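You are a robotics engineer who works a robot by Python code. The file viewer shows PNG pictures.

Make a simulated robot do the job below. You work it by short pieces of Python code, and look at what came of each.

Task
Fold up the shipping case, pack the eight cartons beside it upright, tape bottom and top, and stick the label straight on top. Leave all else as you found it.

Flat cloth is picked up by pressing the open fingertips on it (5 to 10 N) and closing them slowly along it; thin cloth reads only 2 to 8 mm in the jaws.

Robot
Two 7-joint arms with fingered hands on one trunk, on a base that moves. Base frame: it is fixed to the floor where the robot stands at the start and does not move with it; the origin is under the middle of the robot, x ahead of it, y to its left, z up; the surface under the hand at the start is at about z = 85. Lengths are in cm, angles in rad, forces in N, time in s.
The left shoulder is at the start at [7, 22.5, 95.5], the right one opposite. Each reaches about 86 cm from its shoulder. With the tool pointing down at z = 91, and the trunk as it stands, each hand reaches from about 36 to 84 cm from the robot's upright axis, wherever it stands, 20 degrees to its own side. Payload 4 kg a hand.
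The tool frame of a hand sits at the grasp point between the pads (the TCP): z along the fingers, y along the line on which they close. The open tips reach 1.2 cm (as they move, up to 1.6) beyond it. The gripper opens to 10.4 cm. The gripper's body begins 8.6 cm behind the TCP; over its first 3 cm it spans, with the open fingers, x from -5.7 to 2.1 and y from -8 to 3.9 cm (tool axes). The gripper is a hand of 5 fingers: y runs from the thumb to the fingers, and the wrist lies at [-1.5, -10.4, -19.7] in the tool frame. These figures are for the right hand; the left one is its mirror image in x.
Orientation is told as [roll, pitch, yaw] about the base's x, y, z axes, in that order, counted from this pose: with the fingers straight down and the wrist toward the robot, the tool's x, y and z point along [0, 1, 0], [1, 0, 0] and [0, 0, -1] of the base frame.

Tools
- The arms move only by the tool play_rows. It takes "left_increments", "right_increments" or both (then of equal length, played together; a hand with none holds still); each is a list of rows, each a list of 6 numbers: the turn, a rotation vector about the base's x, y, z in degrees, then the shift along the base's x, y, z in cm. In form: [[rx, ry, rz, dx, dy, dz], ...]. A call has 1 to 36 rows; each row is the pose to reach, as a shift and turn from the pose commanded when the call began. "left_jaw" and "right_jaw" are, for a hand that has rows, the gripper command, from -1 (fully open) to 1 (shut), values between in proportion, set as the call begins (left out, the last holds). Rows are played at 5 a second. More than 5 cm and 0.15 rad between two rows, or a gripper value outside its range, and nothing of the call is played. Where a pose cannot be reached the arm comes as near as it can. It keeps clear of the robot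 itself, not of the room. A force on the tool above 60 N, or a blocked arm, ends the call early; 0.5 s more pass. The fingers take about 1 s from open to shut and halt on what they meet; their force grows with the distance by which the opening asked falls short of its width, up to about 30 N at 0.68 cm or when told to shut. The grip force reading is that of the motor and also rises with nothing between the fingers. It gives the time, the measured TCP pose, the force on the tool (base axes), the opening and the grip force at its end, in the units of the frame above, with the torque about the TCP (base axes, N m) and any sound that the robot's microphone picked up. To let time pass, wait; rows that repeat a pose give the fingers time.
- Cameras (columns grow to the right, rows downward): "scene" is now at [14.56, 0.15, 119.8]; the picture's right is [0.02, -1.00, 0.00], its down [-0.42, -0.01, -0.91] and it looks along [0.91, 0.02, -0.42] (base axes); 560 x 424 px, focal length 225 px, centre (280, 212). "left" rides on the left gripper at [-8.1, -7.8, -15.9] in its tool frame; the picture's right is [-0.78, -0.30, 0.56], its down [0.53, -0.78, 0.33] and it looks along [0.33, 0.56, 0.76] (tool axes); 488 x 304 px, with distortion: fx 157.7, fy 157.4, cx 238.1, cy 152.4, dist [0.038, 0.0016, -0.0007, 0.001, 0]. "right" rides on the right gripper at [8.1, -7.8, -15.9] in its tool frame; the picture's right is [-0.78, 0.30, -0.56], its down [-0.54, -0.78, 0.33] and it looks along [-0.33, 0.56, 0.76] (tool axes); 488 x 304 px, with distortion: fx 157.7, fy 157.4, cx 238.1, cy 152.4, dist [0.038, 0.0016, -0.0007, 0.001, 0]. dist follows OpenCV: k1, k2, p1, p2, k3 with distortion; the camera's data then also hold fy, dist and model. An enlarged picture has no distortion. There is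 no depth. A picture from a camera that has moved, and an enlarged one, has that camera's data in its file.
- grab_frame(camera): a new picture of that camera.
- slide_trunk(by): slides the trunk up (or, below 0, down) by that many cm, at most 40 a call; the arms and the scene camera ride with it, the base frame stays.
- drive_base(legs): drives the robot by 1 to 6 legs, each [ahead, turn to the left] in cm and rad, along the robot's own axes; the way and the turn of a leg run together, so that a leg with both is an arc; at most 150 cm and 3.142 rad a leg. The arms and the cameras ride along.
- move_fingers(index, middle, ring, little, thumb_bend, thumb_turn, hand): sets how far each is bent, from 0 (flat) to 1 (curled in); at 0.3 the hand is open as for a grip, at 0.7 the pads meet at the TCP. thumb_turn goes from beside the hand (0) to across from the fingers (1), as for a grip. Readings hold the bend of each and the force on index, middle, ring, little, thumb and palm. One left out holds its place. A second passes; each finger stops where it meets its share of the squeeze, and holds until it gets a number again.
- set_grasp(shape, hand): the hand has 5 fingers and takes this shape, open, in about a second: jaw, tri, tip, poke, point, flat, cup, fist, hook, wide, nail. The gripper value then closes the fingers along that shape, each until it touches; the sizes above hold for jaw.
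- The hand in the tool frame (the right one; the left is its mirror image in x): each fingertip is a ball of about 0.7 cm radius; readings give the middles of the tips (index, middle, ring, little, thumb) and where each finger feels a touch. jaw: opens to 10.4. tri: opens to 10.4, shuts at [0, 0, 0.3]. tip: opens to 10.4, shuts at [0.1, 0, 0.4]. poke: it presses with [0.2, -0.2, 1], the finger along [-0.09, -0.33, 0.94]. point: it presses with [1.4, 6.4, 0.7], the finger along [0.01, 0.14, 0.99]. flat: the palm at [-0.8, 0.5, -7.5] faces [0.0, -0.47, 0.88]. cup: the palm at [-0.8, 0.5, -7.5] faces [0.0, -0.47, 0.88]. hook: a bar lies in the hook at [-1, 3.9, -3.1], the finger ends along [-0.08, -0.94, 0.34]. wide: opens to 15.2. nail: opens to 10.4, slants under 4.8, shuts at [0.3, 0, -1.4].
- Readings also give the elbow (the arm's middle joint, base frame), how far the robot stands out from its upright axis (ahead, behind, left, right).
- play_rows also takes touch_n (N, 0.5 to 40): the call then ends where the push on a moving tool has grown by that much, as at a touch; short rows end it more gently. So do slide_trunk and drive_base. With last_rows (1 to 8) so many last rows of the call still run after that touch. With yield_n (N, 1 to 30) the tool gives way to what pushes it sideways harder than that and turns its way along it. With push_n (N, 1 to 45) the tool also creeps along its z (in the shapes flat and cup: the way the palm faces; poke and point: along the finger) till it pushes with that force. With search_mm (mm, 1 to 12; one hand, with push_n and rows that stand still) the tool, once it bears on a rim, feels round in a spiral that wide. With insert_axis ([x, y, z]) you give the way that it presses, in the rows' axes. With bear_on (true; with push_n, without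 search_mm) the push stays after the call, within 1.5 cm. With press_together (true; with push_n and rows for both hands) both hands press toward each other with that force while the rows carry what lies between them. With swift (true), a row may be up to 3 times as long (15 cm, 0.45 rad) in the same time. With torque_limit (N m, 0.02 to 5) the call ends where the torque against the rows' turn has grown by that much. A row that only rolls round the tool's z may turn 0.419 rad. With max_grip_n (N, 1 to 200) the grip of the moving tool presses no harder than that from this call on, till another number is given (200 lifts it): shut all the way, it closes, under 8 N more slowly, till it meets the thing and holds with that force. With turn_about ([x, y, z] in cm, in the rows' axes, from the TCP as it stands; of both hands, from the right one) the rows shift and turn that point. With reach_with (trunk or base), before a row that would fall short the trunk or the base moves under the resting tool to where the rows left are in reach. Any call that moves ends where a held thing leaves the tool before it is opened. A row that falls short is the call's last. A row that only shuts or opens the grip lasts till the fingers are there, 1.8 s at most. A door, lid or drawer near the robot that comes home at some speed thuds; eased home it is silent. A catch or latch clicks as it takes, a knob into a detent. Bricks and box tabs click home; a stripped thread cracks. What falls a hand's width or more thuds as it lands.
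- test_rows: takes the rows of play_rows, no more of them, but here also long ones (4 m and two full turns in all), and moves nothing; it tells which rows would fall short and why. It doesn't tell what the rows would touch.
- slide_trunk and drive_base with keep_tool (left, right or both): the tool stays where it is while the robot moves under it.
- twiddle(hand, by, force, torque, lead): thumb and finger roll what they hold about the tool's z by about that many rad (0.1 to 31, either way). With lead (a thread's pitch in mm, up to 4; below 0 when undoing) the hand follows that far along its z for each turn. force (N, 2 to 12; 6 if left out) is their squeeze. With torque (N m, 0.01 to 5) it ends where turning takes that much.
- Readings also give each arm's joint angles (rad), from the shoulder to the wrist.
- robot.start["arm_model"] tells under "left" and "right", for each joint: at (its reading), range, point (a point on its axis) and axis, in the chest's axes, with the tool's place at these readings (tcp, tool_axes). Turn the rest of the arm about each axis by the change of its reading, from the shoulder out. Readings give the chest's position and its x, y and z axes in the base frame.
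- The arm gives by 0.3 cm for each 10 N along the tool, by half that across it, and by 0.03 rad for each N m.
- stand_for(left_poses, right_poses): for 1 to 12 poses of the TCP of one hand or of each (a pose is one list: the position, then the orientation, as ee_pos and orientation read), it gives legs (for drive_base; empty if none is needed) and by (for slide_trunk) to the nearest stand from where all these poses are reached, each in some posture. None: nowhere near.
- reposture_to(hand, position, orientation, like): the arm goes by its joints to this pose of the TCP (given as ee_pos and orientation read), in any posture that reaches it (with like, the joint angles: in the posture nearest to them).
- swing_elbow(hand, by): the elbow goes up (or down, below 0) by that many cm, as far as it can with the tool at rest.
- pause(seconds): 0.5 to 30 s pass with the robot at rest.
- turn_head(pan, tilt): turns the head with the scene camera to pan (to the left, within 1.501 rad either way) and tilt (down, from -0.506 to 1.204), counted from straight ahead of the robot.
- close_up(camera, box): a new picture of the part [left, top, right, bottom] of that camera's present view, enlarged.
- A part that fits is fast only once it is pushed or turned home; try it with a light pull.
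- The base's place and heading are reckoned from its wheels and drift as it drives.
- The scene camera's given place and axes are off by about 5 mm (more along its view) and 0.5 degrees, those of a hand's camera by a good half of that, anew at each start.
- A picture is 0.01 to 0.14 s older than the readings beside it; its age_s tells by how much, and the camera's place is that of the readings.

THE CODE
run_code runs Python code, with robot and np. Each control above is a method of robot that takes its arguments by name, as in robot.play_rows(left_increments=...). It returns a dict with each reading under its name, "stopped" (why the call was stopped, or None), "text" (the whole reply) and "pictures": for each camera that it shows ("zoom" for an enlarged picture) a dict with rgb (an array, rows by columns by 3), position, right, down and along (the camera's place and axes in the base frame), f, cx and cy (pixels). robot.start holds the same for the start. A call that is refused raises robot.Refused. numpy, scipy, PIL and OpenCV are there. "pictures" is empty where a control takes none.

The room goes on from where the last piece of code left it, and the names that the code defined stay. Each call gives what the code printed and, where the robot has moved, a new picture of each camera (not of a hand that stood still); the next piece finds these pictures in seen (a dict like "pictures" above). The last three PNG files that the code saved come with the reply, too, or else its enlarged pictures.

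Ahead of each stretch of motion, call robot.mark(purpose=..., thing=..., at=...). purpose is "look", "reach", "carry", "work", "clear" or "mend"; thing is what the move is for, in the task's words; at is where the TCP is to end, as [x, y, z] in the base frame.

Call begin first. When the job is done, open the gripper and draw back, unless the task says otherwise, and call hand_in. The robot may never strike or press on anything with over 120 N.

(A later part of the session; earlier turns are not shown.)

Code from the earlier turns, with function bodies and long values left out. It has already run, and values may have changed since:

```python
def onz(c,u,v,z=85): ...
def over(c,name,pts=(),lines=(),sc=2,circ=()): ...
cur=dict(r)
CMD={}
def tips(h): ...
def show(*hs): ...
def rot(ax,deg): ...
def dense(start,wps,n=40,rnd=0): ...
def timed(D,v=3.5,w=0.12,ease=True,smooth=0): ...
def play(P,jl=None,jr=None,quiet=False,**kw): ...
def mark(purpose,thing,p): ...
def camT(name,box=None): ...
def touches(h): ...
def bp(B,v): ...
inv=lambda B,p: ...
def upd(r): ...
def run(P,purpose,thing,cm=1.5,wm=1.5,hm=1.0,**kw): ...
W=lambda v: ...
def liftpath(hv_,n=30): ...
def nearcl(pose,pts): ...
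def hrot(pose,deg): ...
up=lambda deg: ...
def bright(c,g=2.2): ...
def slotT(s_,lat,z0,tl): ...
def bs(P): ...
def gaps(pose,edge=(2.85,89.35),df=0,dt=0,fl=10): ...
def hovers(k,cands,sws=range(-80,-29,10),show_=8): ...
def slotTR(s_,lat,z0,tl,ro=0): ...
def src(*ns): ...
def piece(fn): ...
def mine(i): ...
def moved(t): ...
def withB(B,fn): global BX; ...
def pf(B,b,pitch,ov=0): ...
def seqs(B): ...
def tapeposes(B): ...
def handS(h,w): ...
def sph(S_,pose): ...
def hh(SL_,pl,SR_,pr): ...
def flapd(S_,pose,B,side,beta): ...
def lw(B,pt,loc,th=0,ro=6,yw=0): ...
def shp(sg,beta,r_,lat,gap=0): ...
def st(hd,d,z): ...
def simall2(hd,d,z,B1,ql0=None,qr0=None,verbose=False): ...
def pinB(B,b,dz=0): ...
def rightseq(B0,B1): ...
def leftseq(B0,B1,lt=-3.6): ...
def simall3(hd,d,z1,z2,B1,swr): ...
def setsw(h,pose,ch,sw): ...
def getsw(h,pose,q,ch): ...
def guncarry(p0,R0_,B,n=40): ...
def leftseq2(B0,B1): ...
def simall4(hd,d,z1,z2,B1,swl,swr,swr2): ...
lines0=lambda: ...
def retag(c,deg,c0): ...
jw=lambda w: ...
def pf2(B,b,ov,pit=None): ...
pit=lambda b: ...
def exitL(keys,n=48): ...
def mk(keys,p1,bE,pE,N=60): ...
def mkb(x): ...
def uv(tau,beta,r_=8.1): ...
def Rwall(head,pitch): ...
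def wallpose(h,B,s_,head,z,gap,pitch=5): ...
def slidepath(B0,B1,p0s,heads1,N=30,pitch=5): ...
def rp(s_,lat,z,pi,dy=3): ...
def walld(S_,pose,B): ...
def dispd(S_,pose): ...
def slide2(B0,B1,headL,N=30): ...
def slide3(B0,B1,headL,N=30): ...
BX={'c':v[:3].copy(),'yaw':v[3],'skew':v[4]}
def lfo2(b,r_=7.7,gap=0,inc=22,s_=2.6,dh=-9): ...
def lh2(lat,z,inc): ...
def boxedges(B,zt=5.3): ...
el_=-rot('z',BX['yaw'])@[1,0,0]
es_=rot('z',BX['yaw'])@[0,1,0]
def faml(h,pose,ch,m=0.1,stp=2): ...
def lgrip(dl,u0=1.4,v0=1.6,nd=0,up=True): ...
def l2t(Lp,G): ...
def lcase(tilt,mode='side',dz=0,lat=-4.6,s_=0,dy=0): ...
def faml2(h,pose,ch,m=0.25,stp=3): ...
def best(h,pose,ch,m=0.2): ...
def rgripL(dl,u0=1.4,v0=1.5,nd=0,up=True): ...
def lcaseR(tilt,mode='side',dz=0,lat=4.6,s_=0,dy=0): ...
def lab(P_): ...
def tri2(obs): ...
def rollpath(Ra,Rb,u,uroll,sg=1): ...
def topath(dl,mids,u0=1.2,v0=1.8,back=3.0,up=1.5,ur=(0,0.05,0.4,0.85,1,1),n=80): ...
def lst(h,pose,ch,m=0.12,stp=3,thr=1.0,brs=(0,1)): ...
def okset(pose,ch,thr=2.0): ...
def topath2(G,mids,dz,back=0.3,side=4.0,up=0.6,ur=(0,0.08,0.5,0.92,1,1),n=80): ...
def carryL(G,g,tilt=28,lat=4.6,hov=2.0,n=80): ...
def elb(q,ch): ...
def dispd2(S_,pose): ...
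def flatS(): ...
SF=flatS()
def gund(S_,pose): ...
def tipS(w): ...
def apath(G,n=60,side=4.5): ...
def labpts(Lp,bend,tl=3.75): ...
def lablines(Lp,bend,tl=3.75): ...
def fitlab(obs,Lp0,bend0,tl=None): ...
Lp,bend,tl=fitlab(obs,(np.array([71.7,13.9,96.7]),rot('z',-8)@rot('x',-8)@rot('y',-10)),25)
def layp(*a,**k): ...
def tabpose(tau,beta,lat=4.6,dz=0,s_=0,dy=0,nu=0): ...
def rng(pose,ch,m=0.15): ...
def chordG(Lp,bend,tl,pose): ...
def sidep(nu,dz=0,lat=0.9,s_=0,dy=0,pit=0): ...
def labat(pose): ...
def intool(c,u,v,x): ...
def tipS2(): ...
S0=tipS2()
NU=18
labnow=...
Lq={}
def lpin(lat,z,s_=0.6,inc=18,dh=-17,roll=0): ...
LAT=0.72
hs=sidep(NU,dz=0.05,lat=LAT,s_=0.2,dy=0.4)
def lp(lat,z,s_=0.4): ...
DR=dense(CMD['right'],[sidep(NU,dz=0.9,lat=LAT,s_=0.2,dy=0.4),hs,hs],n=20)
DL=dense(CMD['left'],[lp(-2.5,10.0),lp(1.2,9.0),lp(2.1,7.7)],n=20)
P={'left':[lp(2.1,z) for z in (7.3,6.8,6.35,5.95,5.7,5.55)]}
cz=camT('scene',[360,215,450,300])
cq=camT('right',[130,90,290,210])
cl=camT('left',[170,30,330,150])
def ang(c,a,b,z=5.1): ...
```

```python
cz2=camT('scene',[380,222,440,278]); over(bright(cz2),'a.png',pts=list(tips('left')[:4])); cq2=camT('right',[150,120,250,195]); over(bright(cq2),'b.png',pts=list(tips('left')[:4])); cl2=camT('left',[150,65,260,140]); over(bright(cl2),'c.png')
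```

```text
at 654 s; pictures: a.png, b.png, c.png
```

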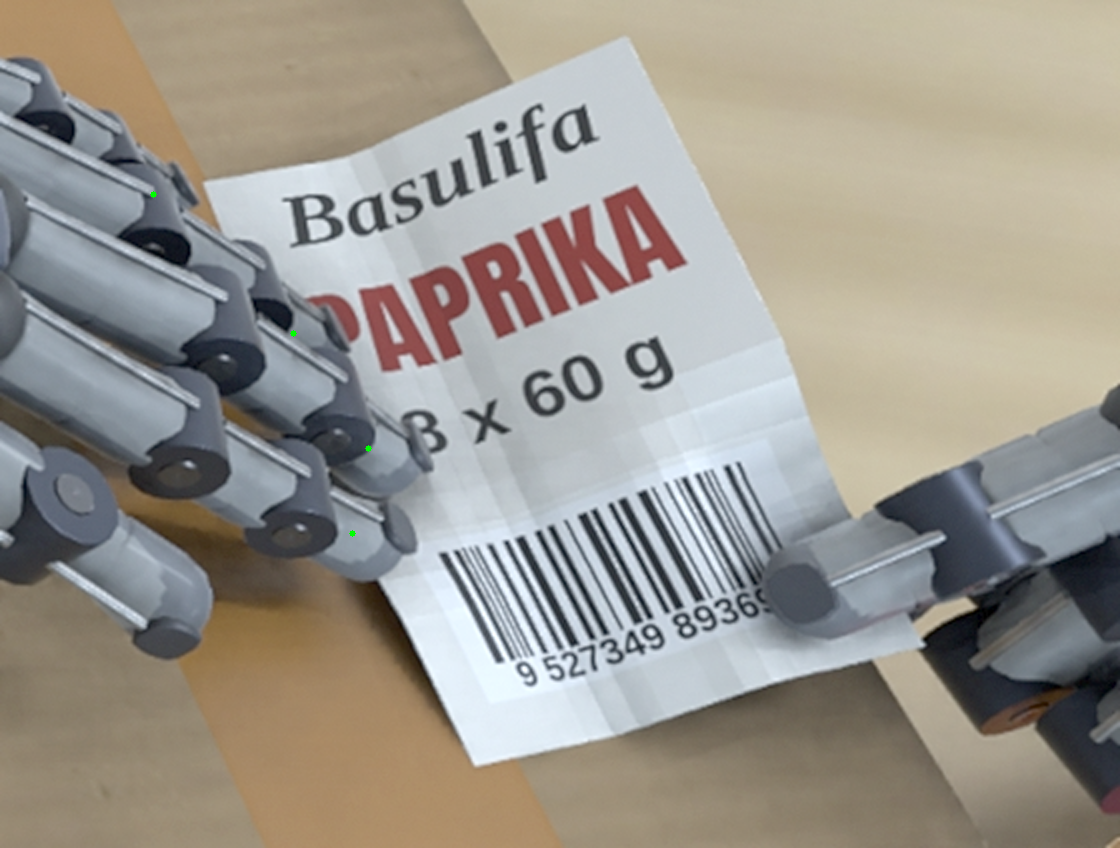

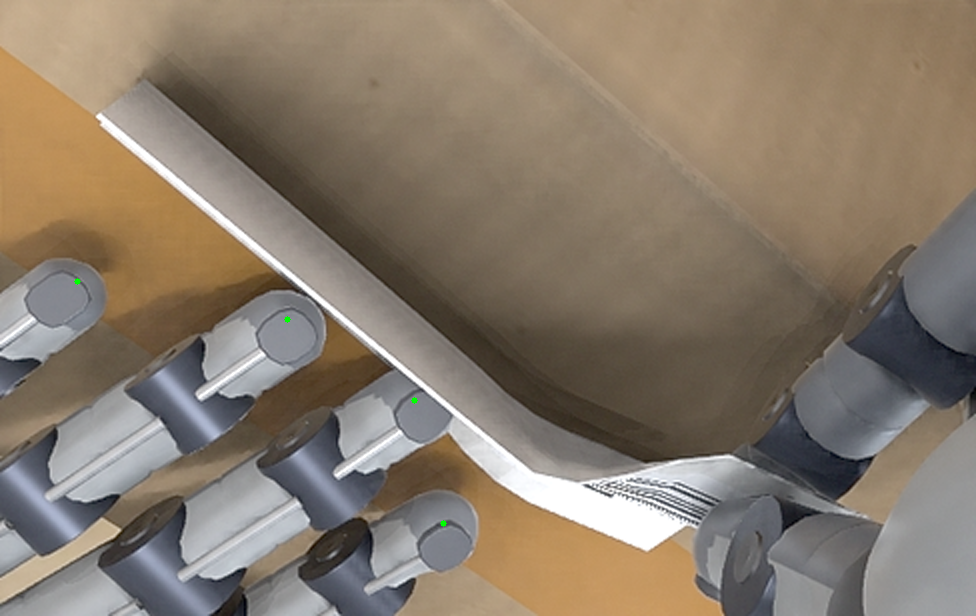

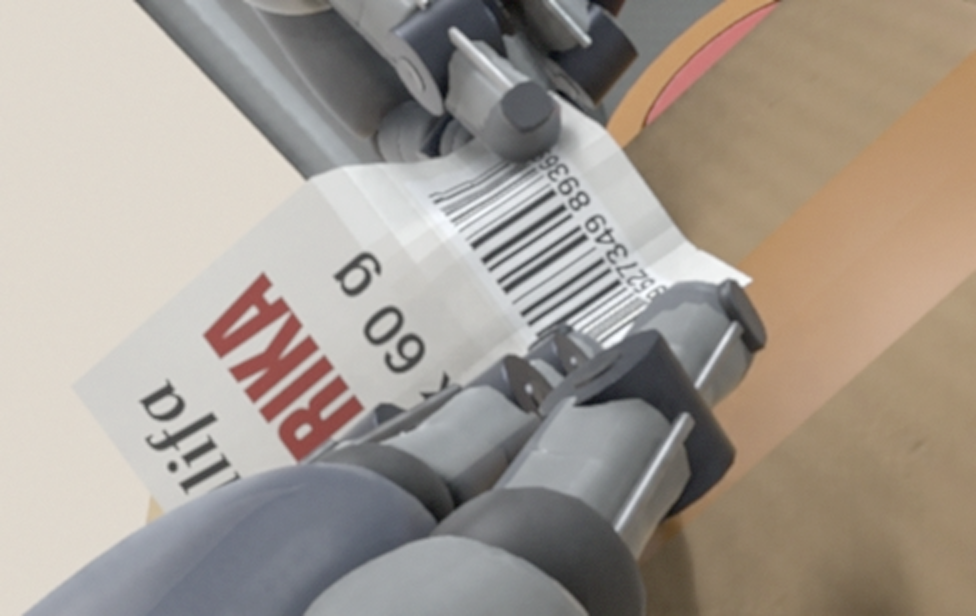

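```python
def rig(pose,dy,piv,sh):
    Rz=rot('z',dy); c=bp(BX,[*piv,5.1]); return c+Rz@(pose[0]-c)+sh[0]*es_+sh[1]*el_+[0,0,sh[2]],Rz@pose[1]
pr0=CMD['right']
us=(0,0.1,0.4,0.75,1,1,1,1)
P={'right':[rig(pr0,2.8*u,(5.77,1.65),np.array([0.25,-0.8,0])*u) for u in us],'left':[lp(2.1,z) for z in (6.0,6.45,6.6,6.6,6.45,6.0,5.7,5.5)]}
print([walld(S0,x,BX) for x in P['right']])
r=run(P,'mend','label on top of the shipping case',cm=2.0); print([None if t is None else inv(BX,t).round(2).tolist() for t in touches('left')],cur.get('right_touch'))
cz2=camT('scene',[375,222,435,278]); over(bright(cz2),'a.png'); cq2=camT('right',[150,120,250,195]); over(bright(cq2),'b.png'); cl2=camT('left',[150,65,260,140]); over(bright(cl2),'c.png')
```

```text
[0.4, 0.3, 0.1, -0.1, -0.3, -0.3, -0.3, -0.3]
right 0.1 card/wall/hand/err (16.1, 4.0, 22.0, 0.0) q_end [ 1.51  1.33 -2.01  1.5   2.38 -1.21  1.11] 
left 0.1 card/wall/hand/err (2.9, 21.8, 10.6, 0.0) q_end [ 1.3   0.02 -1.73  1.2   2.   -0.72 -0.78] 
r p [ 65.1  -40.73  97.53] err [ 0.24 -0.09 -0.06] 0.6deg F [-0.45 -0.94  0.6 ] w 0.0 ff [17.5, 1.7, 0.0, 0.0, 17.5, 0.0] el [ 43.67 -64.73 126.4 ] q [1.511, 1.326, -2.007, 1.501, 2.372, -1.208, 1.122]
l p [ 66.02 -25.18  93.08] err [ 0.14 -0.03  0.34] 0.4deg F [ 0.93  0.16 -1.2 ] w 0.0 ff [0.0, 0.1, 0.1, 0.0, 0.0, 0.0] el [ 52.31  12.99 118.65] q [1.299, 0.012, -1.724, 1.192, 1.997, -0.738, -0.775]
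[] [[0.14, -0.19, 0.32], [-0.97, 2.71, -2.37], None, None, [0.13, -0.16, 0.31]]
at 656 s; pictures: scene, right, a.png, b.png, c.png
```

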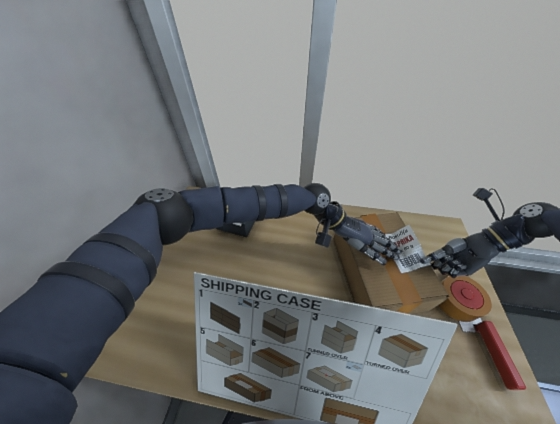

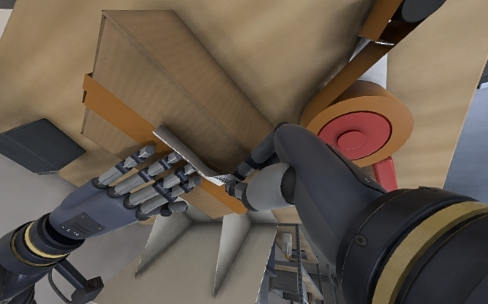

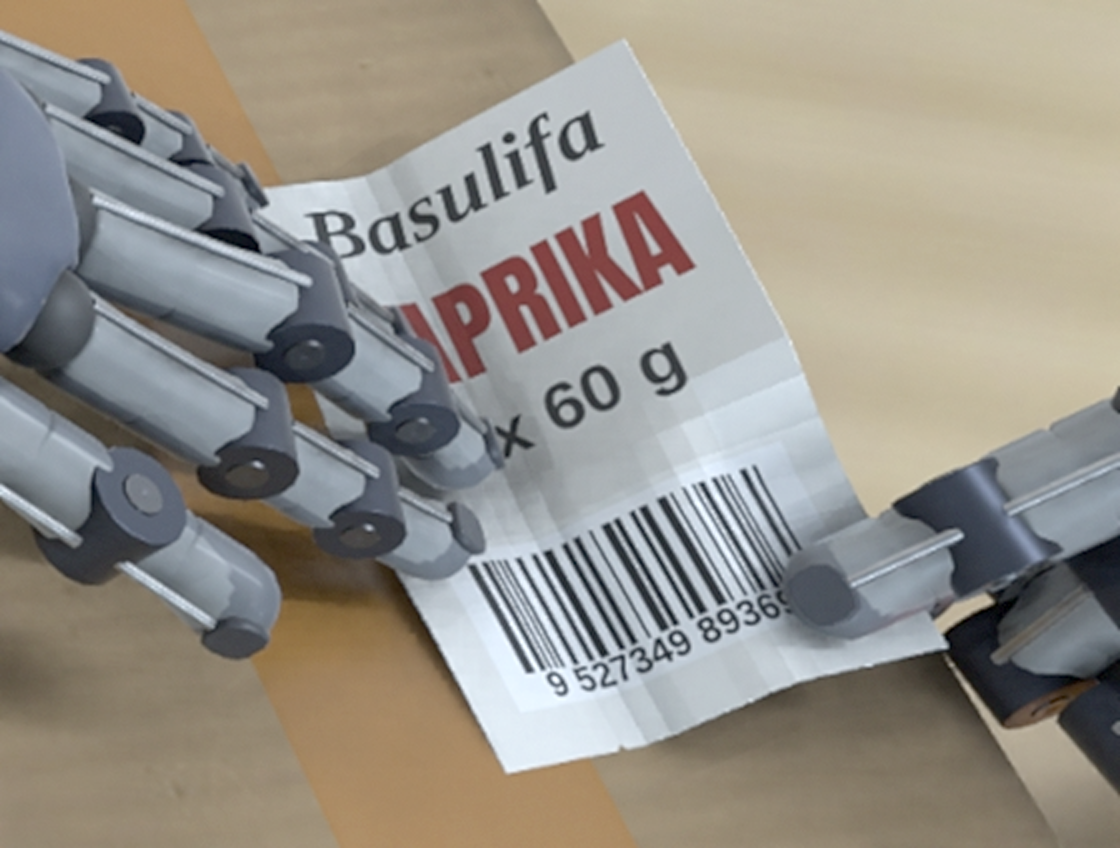

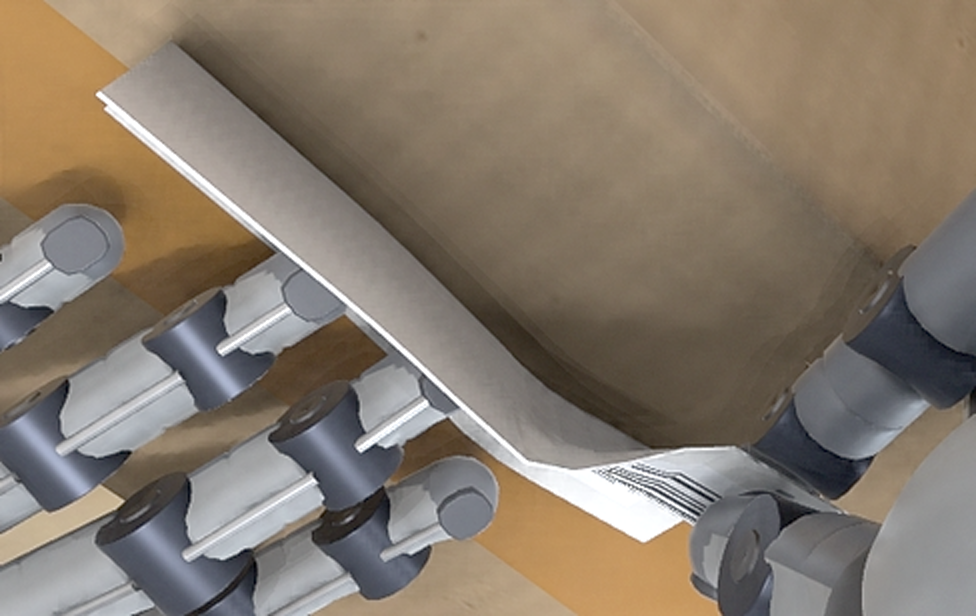

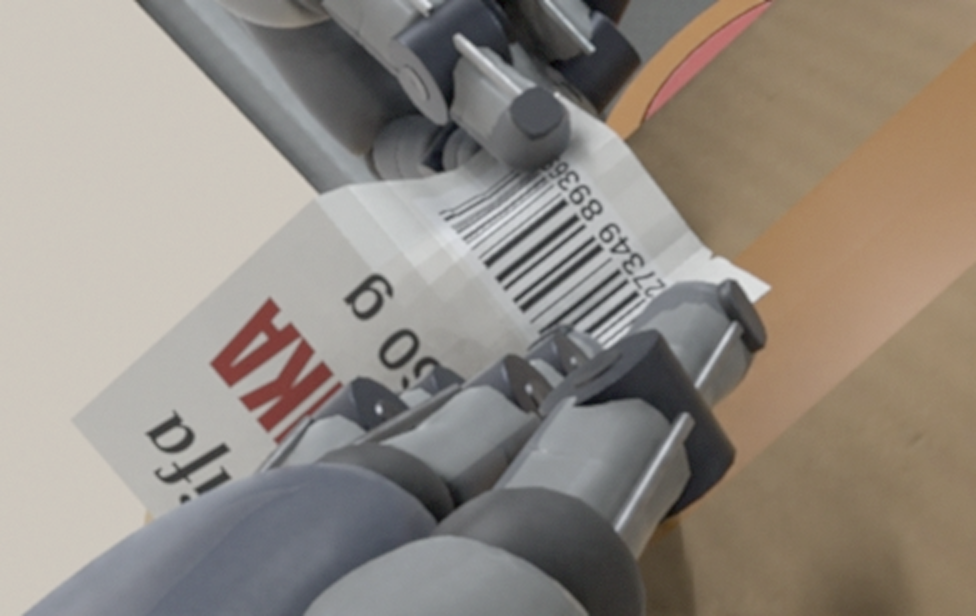

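```python
print('left edge',ang(cz2,(320,410),(507,773),5.2),ang(cz2,(398,575),(507,773),5.2),'fold',ang(cz2,(365,176),(628,751),5.2),'tapeR',ang(cz2,(189,0),(638,846)))
print('NL',inv(BX,tri2([(cz2,507,773),(cq2,645,541),(cl2,770,289)])[0]),'fold far',inv(BX,tri2([(cz2,365,176),(cq2,174,41)])[0]),'FR',inv(BX,tri2([(cz2,625,39),(cq2,97,94),(cl2,71,417)])[0]),'fold near',inv(BX,tri2([(cz2,622,750),(cl2,715,257)])[0]))
print([inv(BX,t).round(2).tolist() for t in tips('left')])
```

```text
left edge (array([-1.17,  0.85]), array([5.81, 0.9 ]), 0.44) (array([2.12, 0.75]), array([5.81, 0.9 ]), 2.28) fold (array([-5.94,  3.88]), array([5.67, 3.06]), -4.04) tapeR (array([-10.45,   2.39]), array([7.22, 2.47]), 0.26)
NL [5.69 0.95 5.21] fold far [-5.88  3.71  5.46] FR [-5.7   6.98  9.5 ] fold near [ 10179431.78 -18689635.31  26095184.71]
[[2.16, 0.59, 6.6], [0.25, 2.09, 6.18], [-2.15, 1.82, 5.91], [-4.94, 0.21, 6.53], [3.71, -4.24, 8.57]]
at 656 s; pictures: none, as the robot has not moved
```

```python
print(cur['right_bend'])
r=run({'left':[lp(2.1,z) for z in (5.3,5.1,5.0)]},'work','label on top of the shipping case',cm=2.0); print([None if t is None else inv(BX,t).round(2).tolist() for t in touches('left')])
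print(cur['text'][-120:])
cz2=camT('scene',[375,222,435,278]); over(bright(cz2),'a.png'); cq2=camT('right',[150,120,250,195]); over(bright(cq2),'b.png')
```

```text
[0.7, 1.0, 1.0, 1.0, 0.7, 1.0]
left 0.1 card/wall/hand/err (2.5, 22.0, 10.9, 0.0) q_end [ 1.28  0.01 -1.73  1.19  1.99 -0.73 -0.78] 
l p [ 65.94 -25.23  92.65] err [ 0.06 -0.08  0.41] 0.4deg F [0.27 0.46 2.7 ] w 0.0 ff [0.0, 2.2, 1.2, 0.1, 0.0, 0.0] el [ 52.57  13.15 118.09] q [1.285, 0.014, -1.719, 1.187, 1.993, -0.731, -0.789]
[None, [0.43, 2.22, 5.14], [-1.94, 1.81, 5.06], None, None]
[0.9491, 0.3151, 0.0001], [-0.3151, 0.9491, 0.0002], [0.0, -0.0002, 1.0]]
head pan, tilt: [0.002, 0.848]
stops so far: 3
at 657 s; pictures: scene, left, a.png, b.png
```

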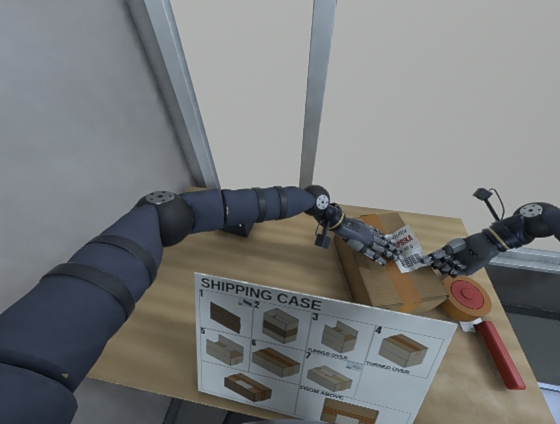

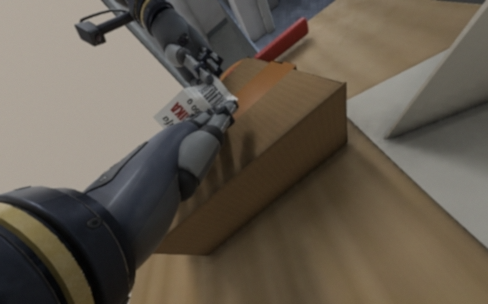

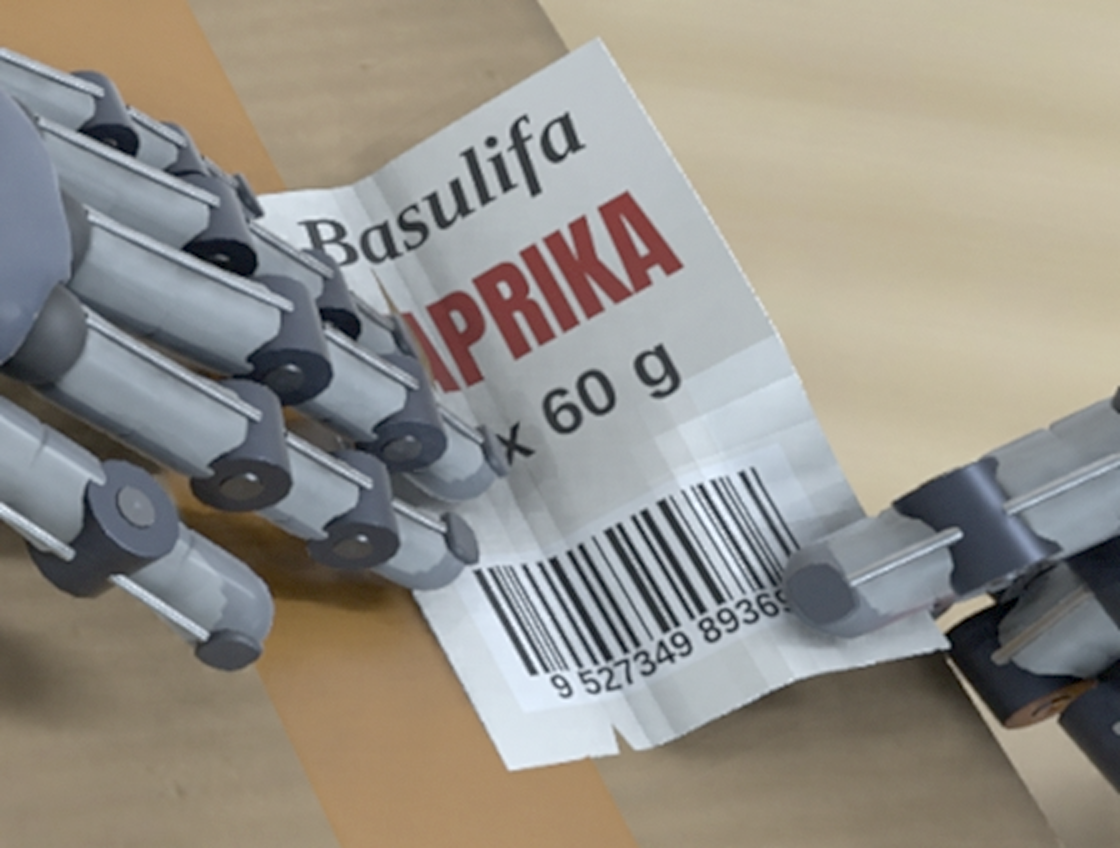

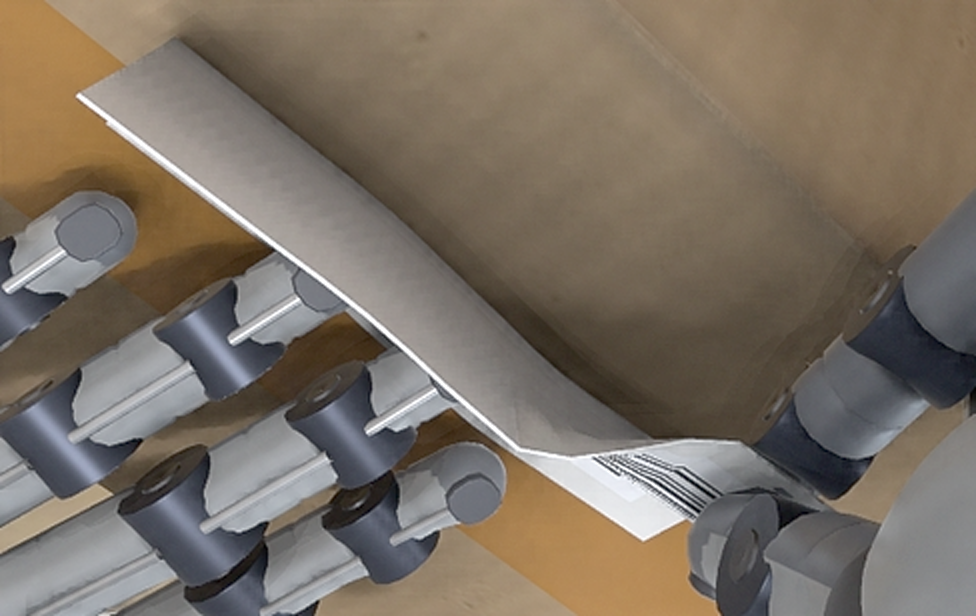

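```python
pr0,Rr0=CMD['right']; pe_=pr0+5.0*el_+[0,0,1.0]+0.5*es_
mark('clear','label',pe_)
r=upd(robot.move_fingers(thumb_bend=0.5,hand='right')); show('right'); print(cur['right_fingertips'],cur['right_bend'])
cz3=camT('scene',[375,222,435,278]); over(bright(cz3),'a.png')
if cur['right_finger forces'][4]<1:
    P={'right':[(pr0+(pe_-pr0)*u+[0,0,0.15*(1-u)],Rr0) for u in (0.08,0.25,0.5,0.75,0.92,1)]}
    r=run(P,'clear','label'); show('left')
    cz2=camT('scene',[375,222,435,278]); over(bright(cz2),'b.png'); cq2=camT('right',[140,120,260,210]); over(bright(cq2),'c.png')
```

```text
r p [ 65.08 -40.72  97.55] err [ 0.22 -0.08 -0.04] 0.7deg F [ 0.81 -1.34  1.  ] w 1.98 ff [0.9, 1.4, 0.0, 0.1, 0.1, 0.0] el [ 43.67 -64.73 126.4 ] q [1.511, 1.326, -2.007, 1.501, 2.372, -1.208, 1.122]
[[0.21, 0.18, 0.3], [-0.98, -0.19, -5.9], [-2.48, -0.38, -6.51], [-3.62, -0.52, -7.07], [-0.08, -3.28, 0.27]] [0.71, 1.0, 1.0, 1.0, 0.58, 1.0]
right 0.1 card/wall/hand/err (16.1, 4.2, 22.1, 0.0) q_end [ 1.52  1.34 -2.    1.36  2.4  -1.34  1.01] 
r p [ 65.93 -45.66  98.57] err [ 0.09 -0.09 -0.02] 0.5deg F [-0.46 -0.34  0.4 ] w 2.14 ff [0.3, 0.1, 0.0, 0.0, 0.1, 0.0] el [ 42.51 -64.95 126.26] q [1.499, 1.342, -1.974, 1.353, 2.391, -1.337, 1.021]
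l p [ 65.83 -25.23  92.52] err [-0.05 -0.08  0.28] 0.6deg F [ 0.08 -0.82  3.5 ] w 0.0 ff [0.0, 2.6, 0.6, 0.0, 0.0, 0.0] el [ 52.05  13.22 118.09] q [1.283, 0.012, -1.717, 1.185, 1.995, -0.733, -0.792]
at 660 s; pictures: scene, right, a.png, b.png, c.png
```

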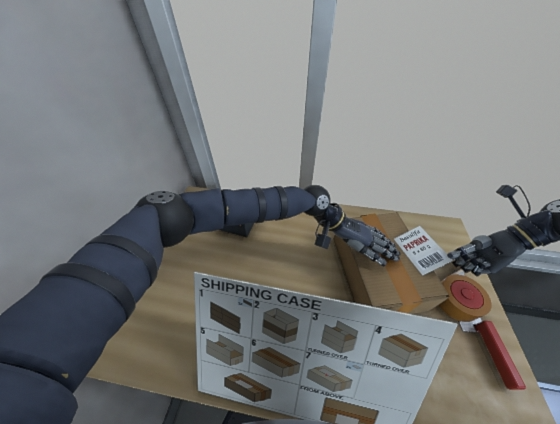

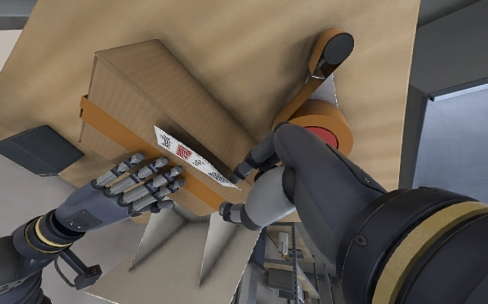

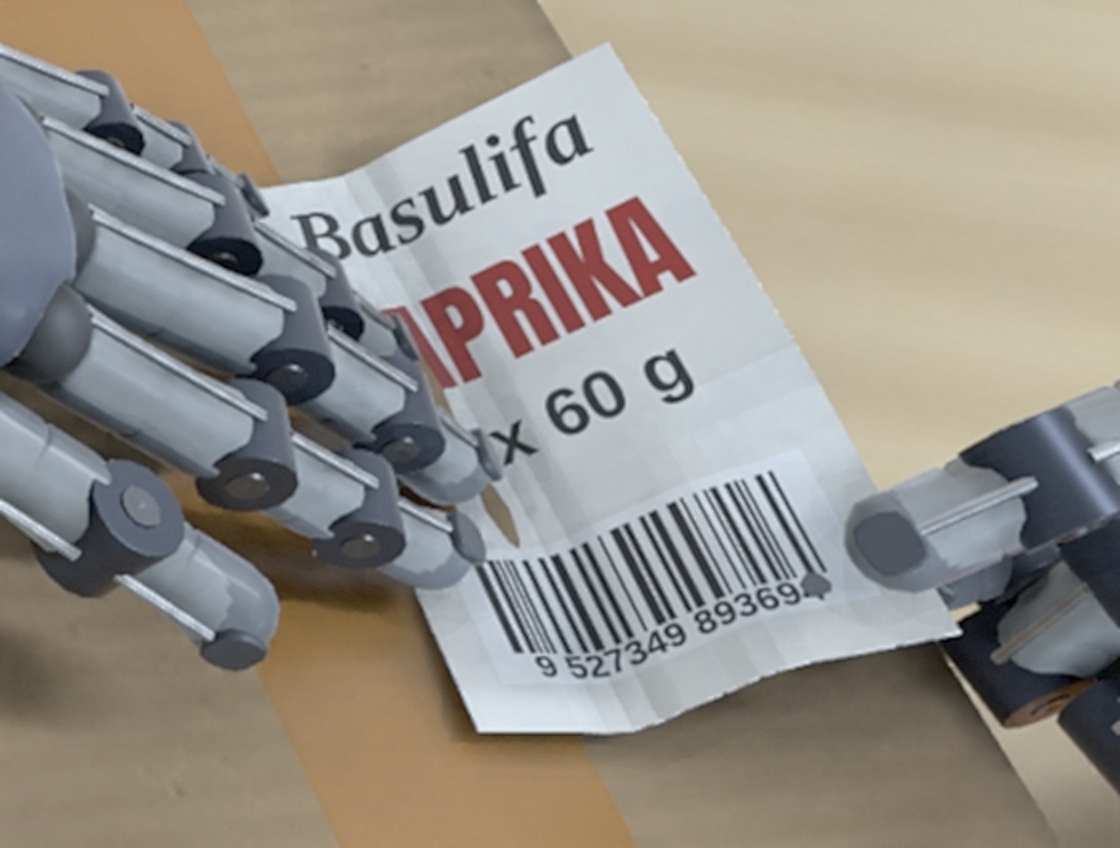

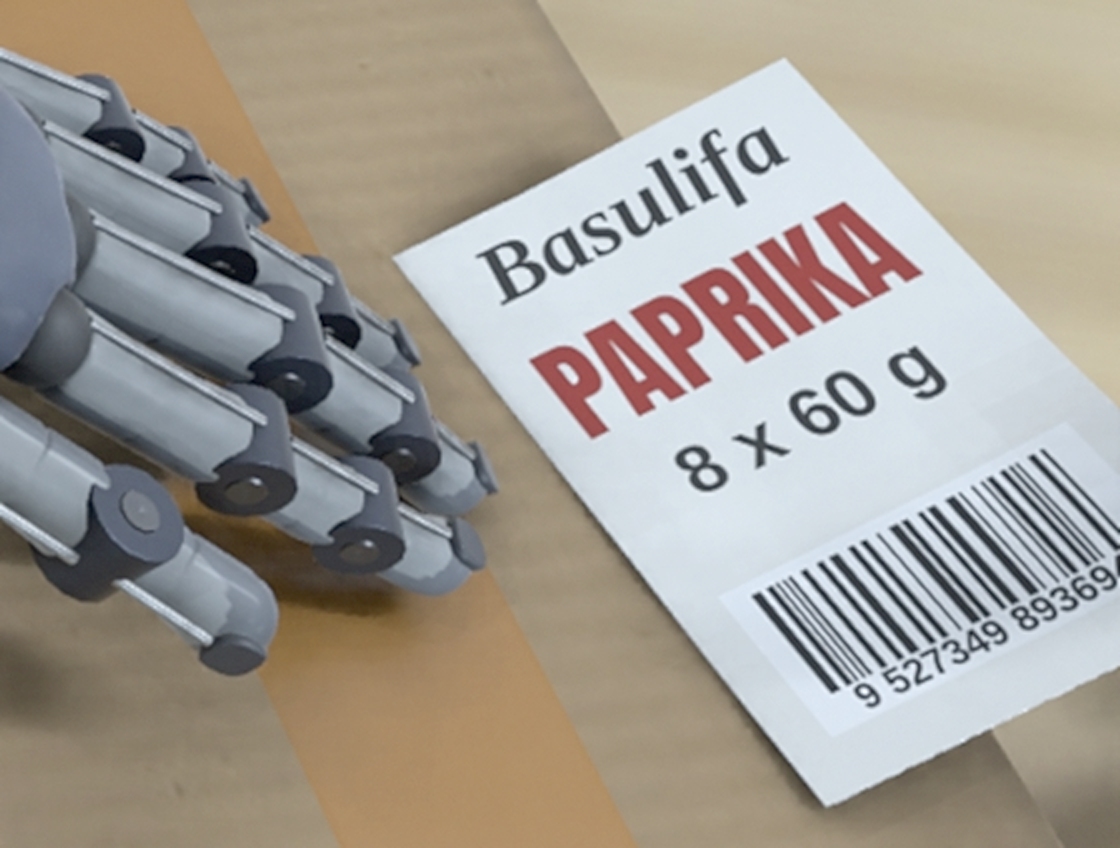

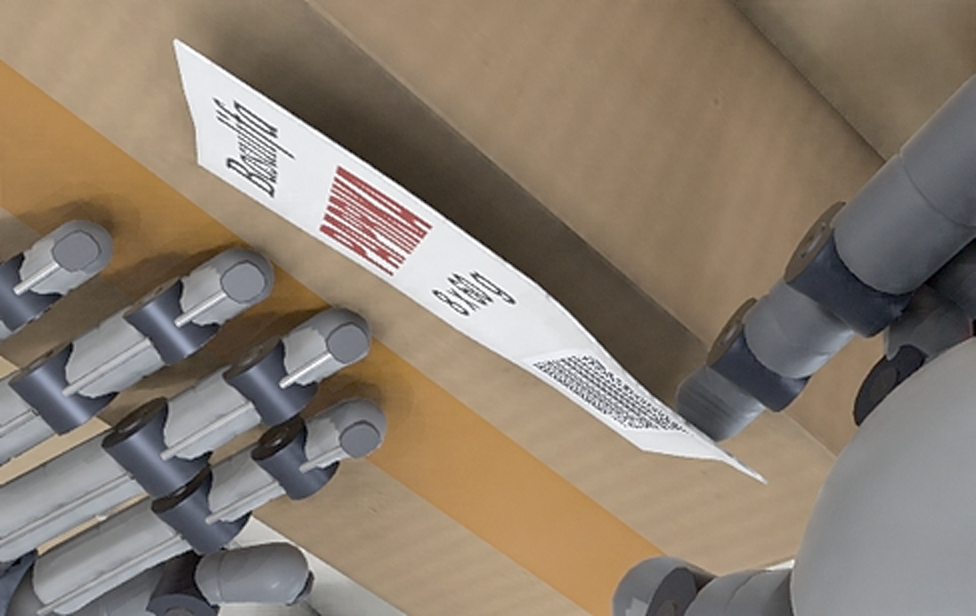

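```python
cz4=camT('scene',[385,215,465,280]); over(bright(cz4),'a.png',pts=[tips('right')[0]]); cl2=camT('left',[150,50,270,140]); over(bright(cl2),'b.png')
for k,ob in (('FL',[(cz2,393,257),(cq2,198,164)]),('FR',[(cz2,786,58),(cq2,176,39)]),('NL',[(cz2,826,806),(cq2,640,449)])):
    x,e=tri2(ob); Lq[k]=inv(BX,x); print(k,Lq[k],e)
print(ang(cz2,(393,257),(826,806),5.2),'index',inv(BX,tips('right')[0]),cur.get('right_touch'),cur['right_fingertips'])
print(cur['text'])
```

```text
FL [-4.28  3.67  5.09] 2.3
FR [-5.57 10.43  8.37] 1.9
NL [6.98 5.66 5.32] 3.8
(array([-4.12,  3.58]), array([6.99, 5.77]), 11.15) index [ 5.02 11.    7.8 ] [[0.16, -0.24, 0.69], None, None, None, None] [[0.14, 0.26, 0.39], [-0.98, -0.19, -5.9], [-2.48, -0.38, -6.51], [-3.62, -0.52, -7.07], [-0.08, -3.28, 0.27]]
time: 660.0
left_ee_pos: [68.88, -15.13, 92.52]
left_orientation: [-0.11, -0.143, -1.37]
left_contact_force: [0.2, -0.8, 3.5]
left_torque: [-0.33, -0.16, -0.1]
left_width: 0.0
left_grip_force: 0.1
left_shape: flat
left_bend: [0.0, 0.0, 0.0, 0.0, 0.32, 0.0]
left_finger forces: [0.0, 2.6, 0.6, 0.0, 0.0, 0.0]
left_fingertips: [[-1.19, 9.74, -2.58], [1.0, 10.63, -1.93], [3.3, 9.77, -2.37], [5.54, 7.67, -3.57], [-4.14, 5.72, -4.78]]
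left_touch: [-, [1.12, 10.49, -1.5], [3.39, 9.64, -1.77], -, -]
left_joint angles: [1.283, 0.012, -1.717, 1.185, 1.995, -0.733, -0.792]
left_elbow: [49.53, 20.84, 118.09]
right_ee_pos: [72.03, -35.32, 98.57]
right_orientation: [0.33, 1.352, -0.674]
right_contact_force: [-0.4, -0.4, 0.4]
right_torque: [0.02, 0.01, 0.02]
right_width: 2.14
right_grip_force: 0.2
right_shape: fingers
right_bend: [0.7, 1.0, 1.0, 1.0, 0.57, 1.0]
right_finger forces: [0.3, 0.1, 0.0, 0.0, 0.1, 0.0]
right_fingertips: [[0.14, 0.26, 0.39], [-0.98, -0.19, -5.9], [-2.48, -0.38, -6.51], [-3.62, -0.52, -7.07], [-0.08, -3.28, 0.27]]
right_touch: [[0.16, -0.24, 0.69], -, -, -, -]
right_joint angles: [1.499, 1.342, -1.974, 1.353, 2.391, -1.337, 1.021]
right_elbow: [51.74, -57.88, 126.26]
right joints allow a turn about the tool's z of: [1.047, -0.873]
trunk travel left (down, up): [-77.3, 16.7]
robot x, y, heading: [20.12, -11.16, 0.318]
stands out: [56.5, 27.0, 30.8, 62.2]
chest position: [19.81, -11.32, 127.86]
chest axes: [[0.9491, 0.3149, 0.0004], [-0.3149, 0.9491, 0.0002], [-0.0003, -0.0003, 1.0]]
head pan, tilt: [0.002, 0.848]
stops so far: 3
at 660 s; pictures: a.png, b.png
```

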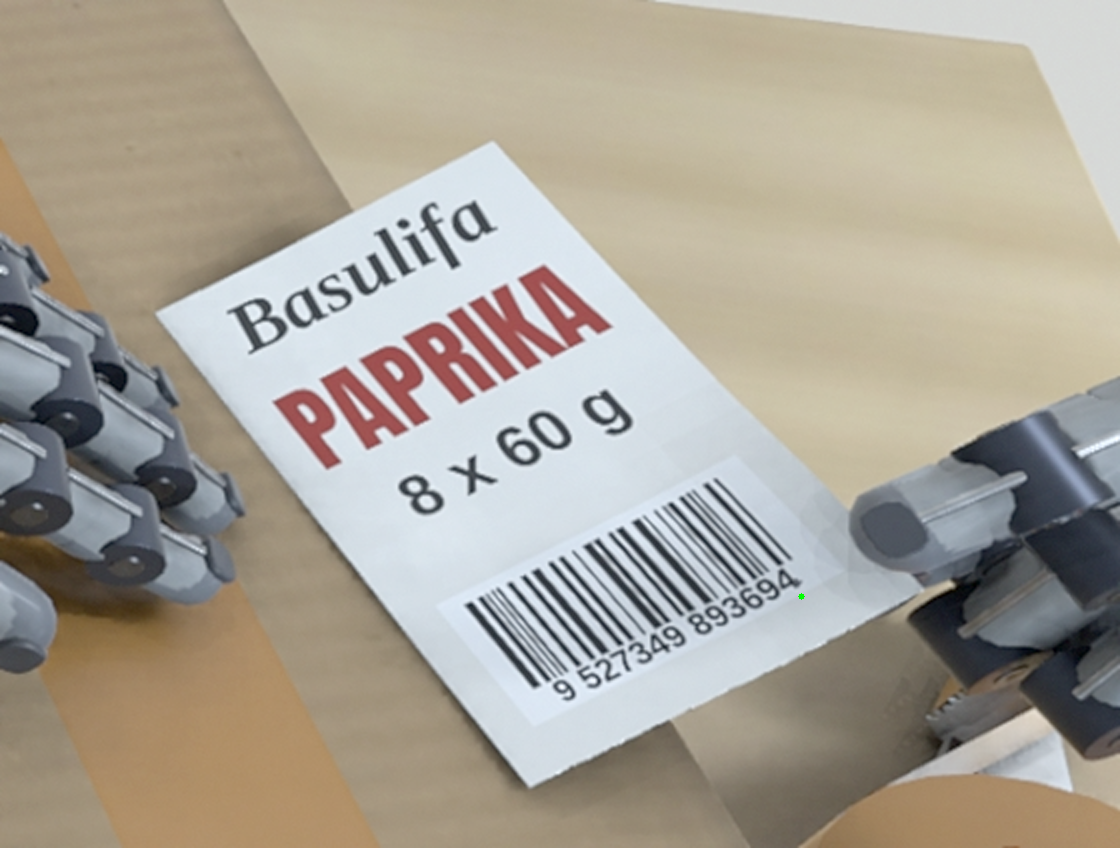

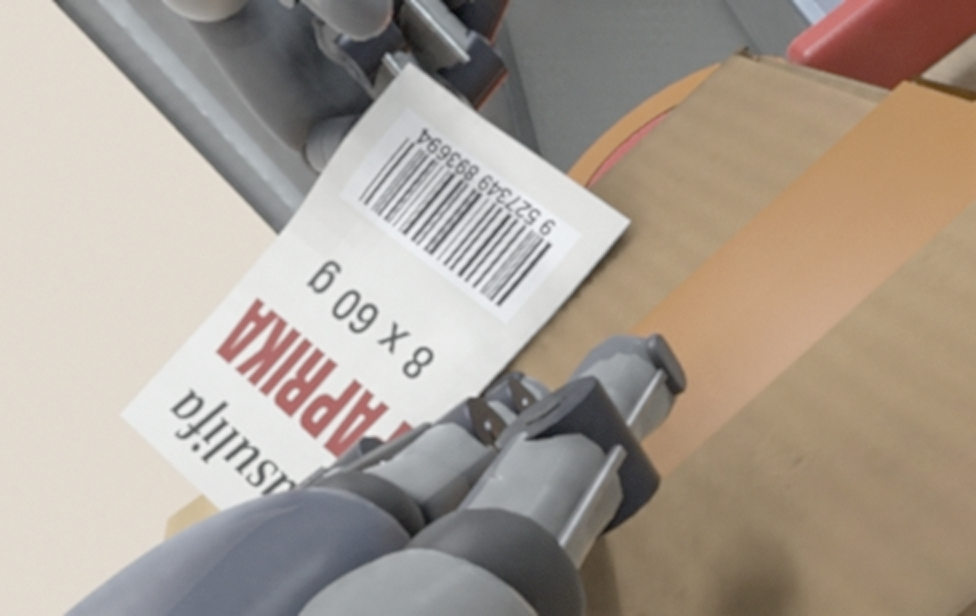

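```python
mark('mend','label',CMD['right'][0])
r=play({'left':[lp(2.1,z) for z in (5.6,6.6,7.4,7.7)],'right':[CMD['right']]*4},max_grip_n=6)
r=upd(robot.move_fingers(thumb_bend=0.7,hand='right')); show('right'); print(cur['right_fingertips'],cur['right_bend'],cur.get('right_touch'))
cz4=camT('scene',[385,215,465,280]); over(bright(cz4),'a.png'); cq2=camT('right',[140,120,260,210]); over(bright(cq2),'b.png')
```

```text
l p [ 65.91 -25.11  95.17] err [0.03 0.04 0.23] 0.4deg F [-0.56  0.29  0.1 ] w 0.0 ff [0.1, 0.1, 0.0, 0.0, 0.1, 0.1] el [ 52.74  13.53 120.2 ] q [1.346, 0.024, -1.724, 1.23, 2.007, -0.745, -0.735]
r p [ 65.99 -45.62  98.55] err [ 0.15 -0.05 -0.04] 0.7deg F [-0.74 -0.9   0.1 ] w 2.14 ff [0.4, 0.0, 0.0, 0.1, 0.1, 0.1] el [ 43.2  -64.75 126.6 ] q [1.497, 1.34, -1.974, 1.353, 2.391, -1.337, 1.021]
r p [ 65.98 -45.63  98.56] err [ 0.14 -0.06 -0.03] 0.7deg F [-0.38  0.16  0.1 ] w 0.89 ff [0.4, 0.1, 0.1, 0.0, 0.0, 0.1] el [ 43.2  -64.75 126.6 ] q [1.497, 1.34, -1.974, 1.353, 2.391, -1.337, 1.021]
[[0.14, 0.26, 0.39], [-0.98, -0.19, -5.9], [-2.48, -0.38, -6.51], [-3.62, -0.52, -7.07], [-0.07, -2.08, 0.39]] [0.7, 1.0, 1.0, 1.0, 0.66, 1.0] [[0.2, -0.28, 0.64], None, None, None, None]
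at 662 s; pictures: scene, right, left, a.png, b.png
```

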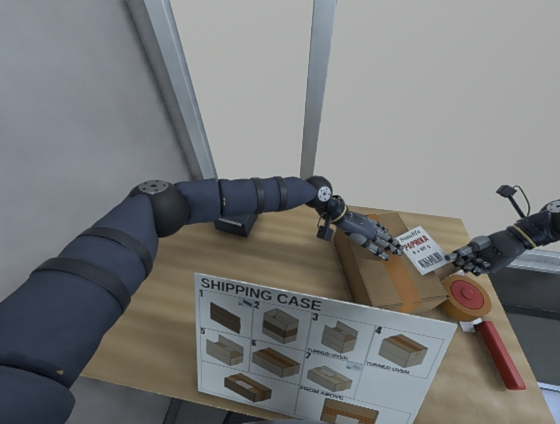

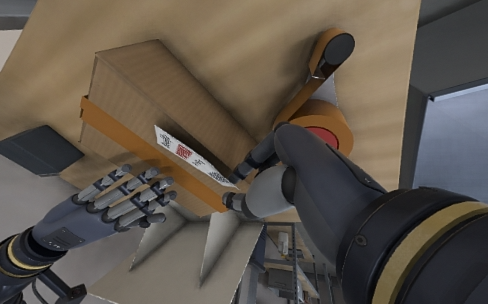

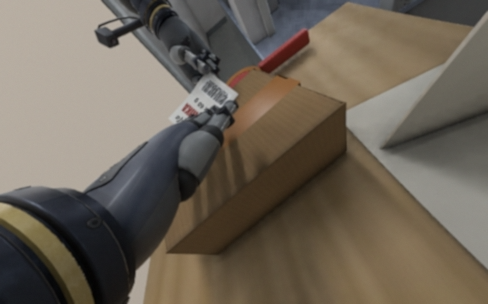

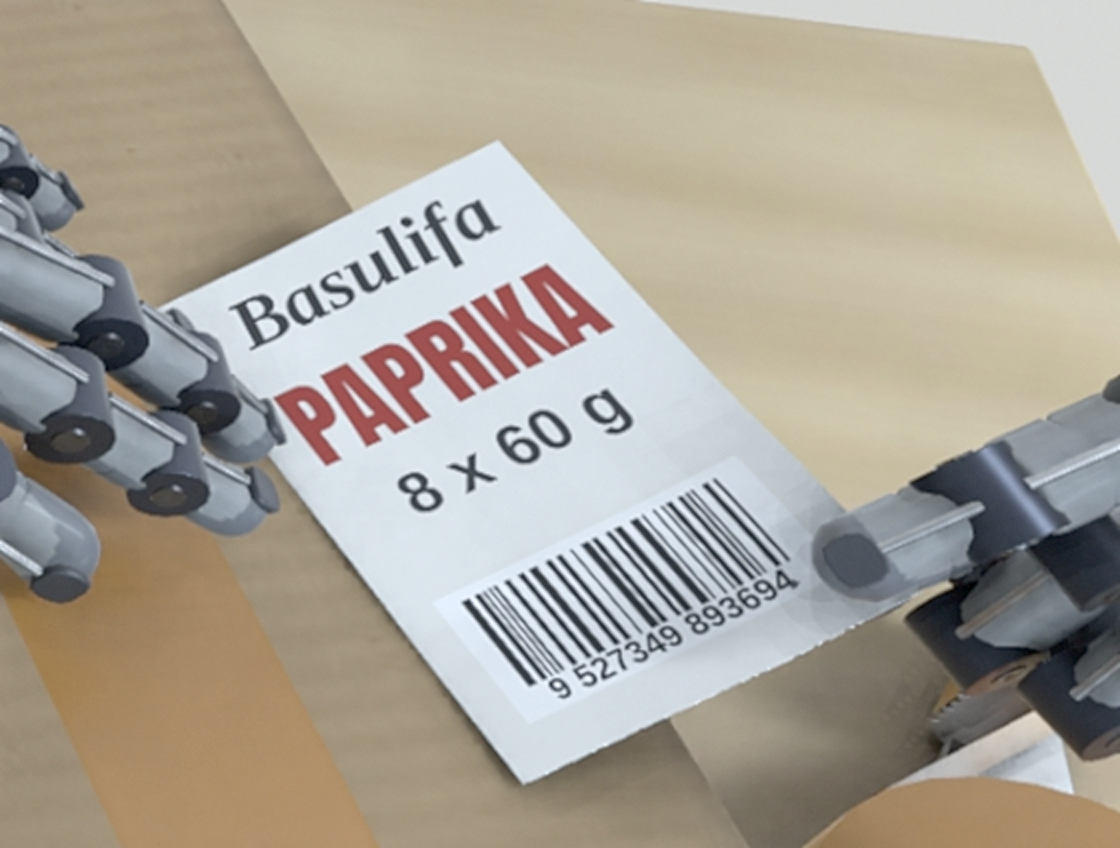

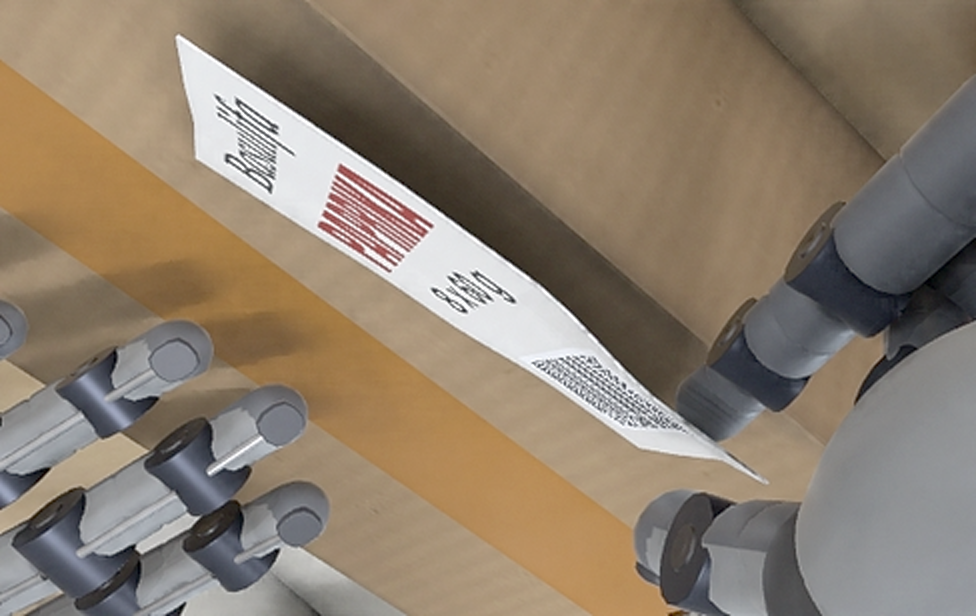

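```python
r=upd(robot.move_fingers(thumb_bend=0.72,hand='right')); show('right'); print(cur['right_fingertips'],cur['right_bend'],cur.get('right_touch'))
cz4=camT('scene',[385,215,465,280]); over(bright(cz4),'a.png'); cq2=camT('right',[140,120,260,210]); over(bright(cq2),'b.png')
```

```text
r p [ 65.98 -45.62  98.55] err [ 0.14 -0.05 -0.04] 0.7deg F [ 0.27 -0.24 -0.3 ] w 0.01 ff [3.0, 0.0, 0.0, 0.2, 3.3, 0.0] el [ 43.2  -64.75 126.6 ] q [1.497, 1.34, -1.974, 1.353, 2.391, -1.337, 1.021]
[[0.12, 0.63, 0.5], [-0.98, -0.19, -5.9], [-2.48, -0.38, -6.51], [-3.62, -0.52, -7.07], [0.0, -0.5, 0.24]] [0.65, 1.0, 1.0, 1.0, 0.7, 1.0] [[0.08, 0.13, 0.38], None, None, None, [0.12, 0.1, 0.29]]
at 664 s; pictures: scene, right, a.png, b.png
```

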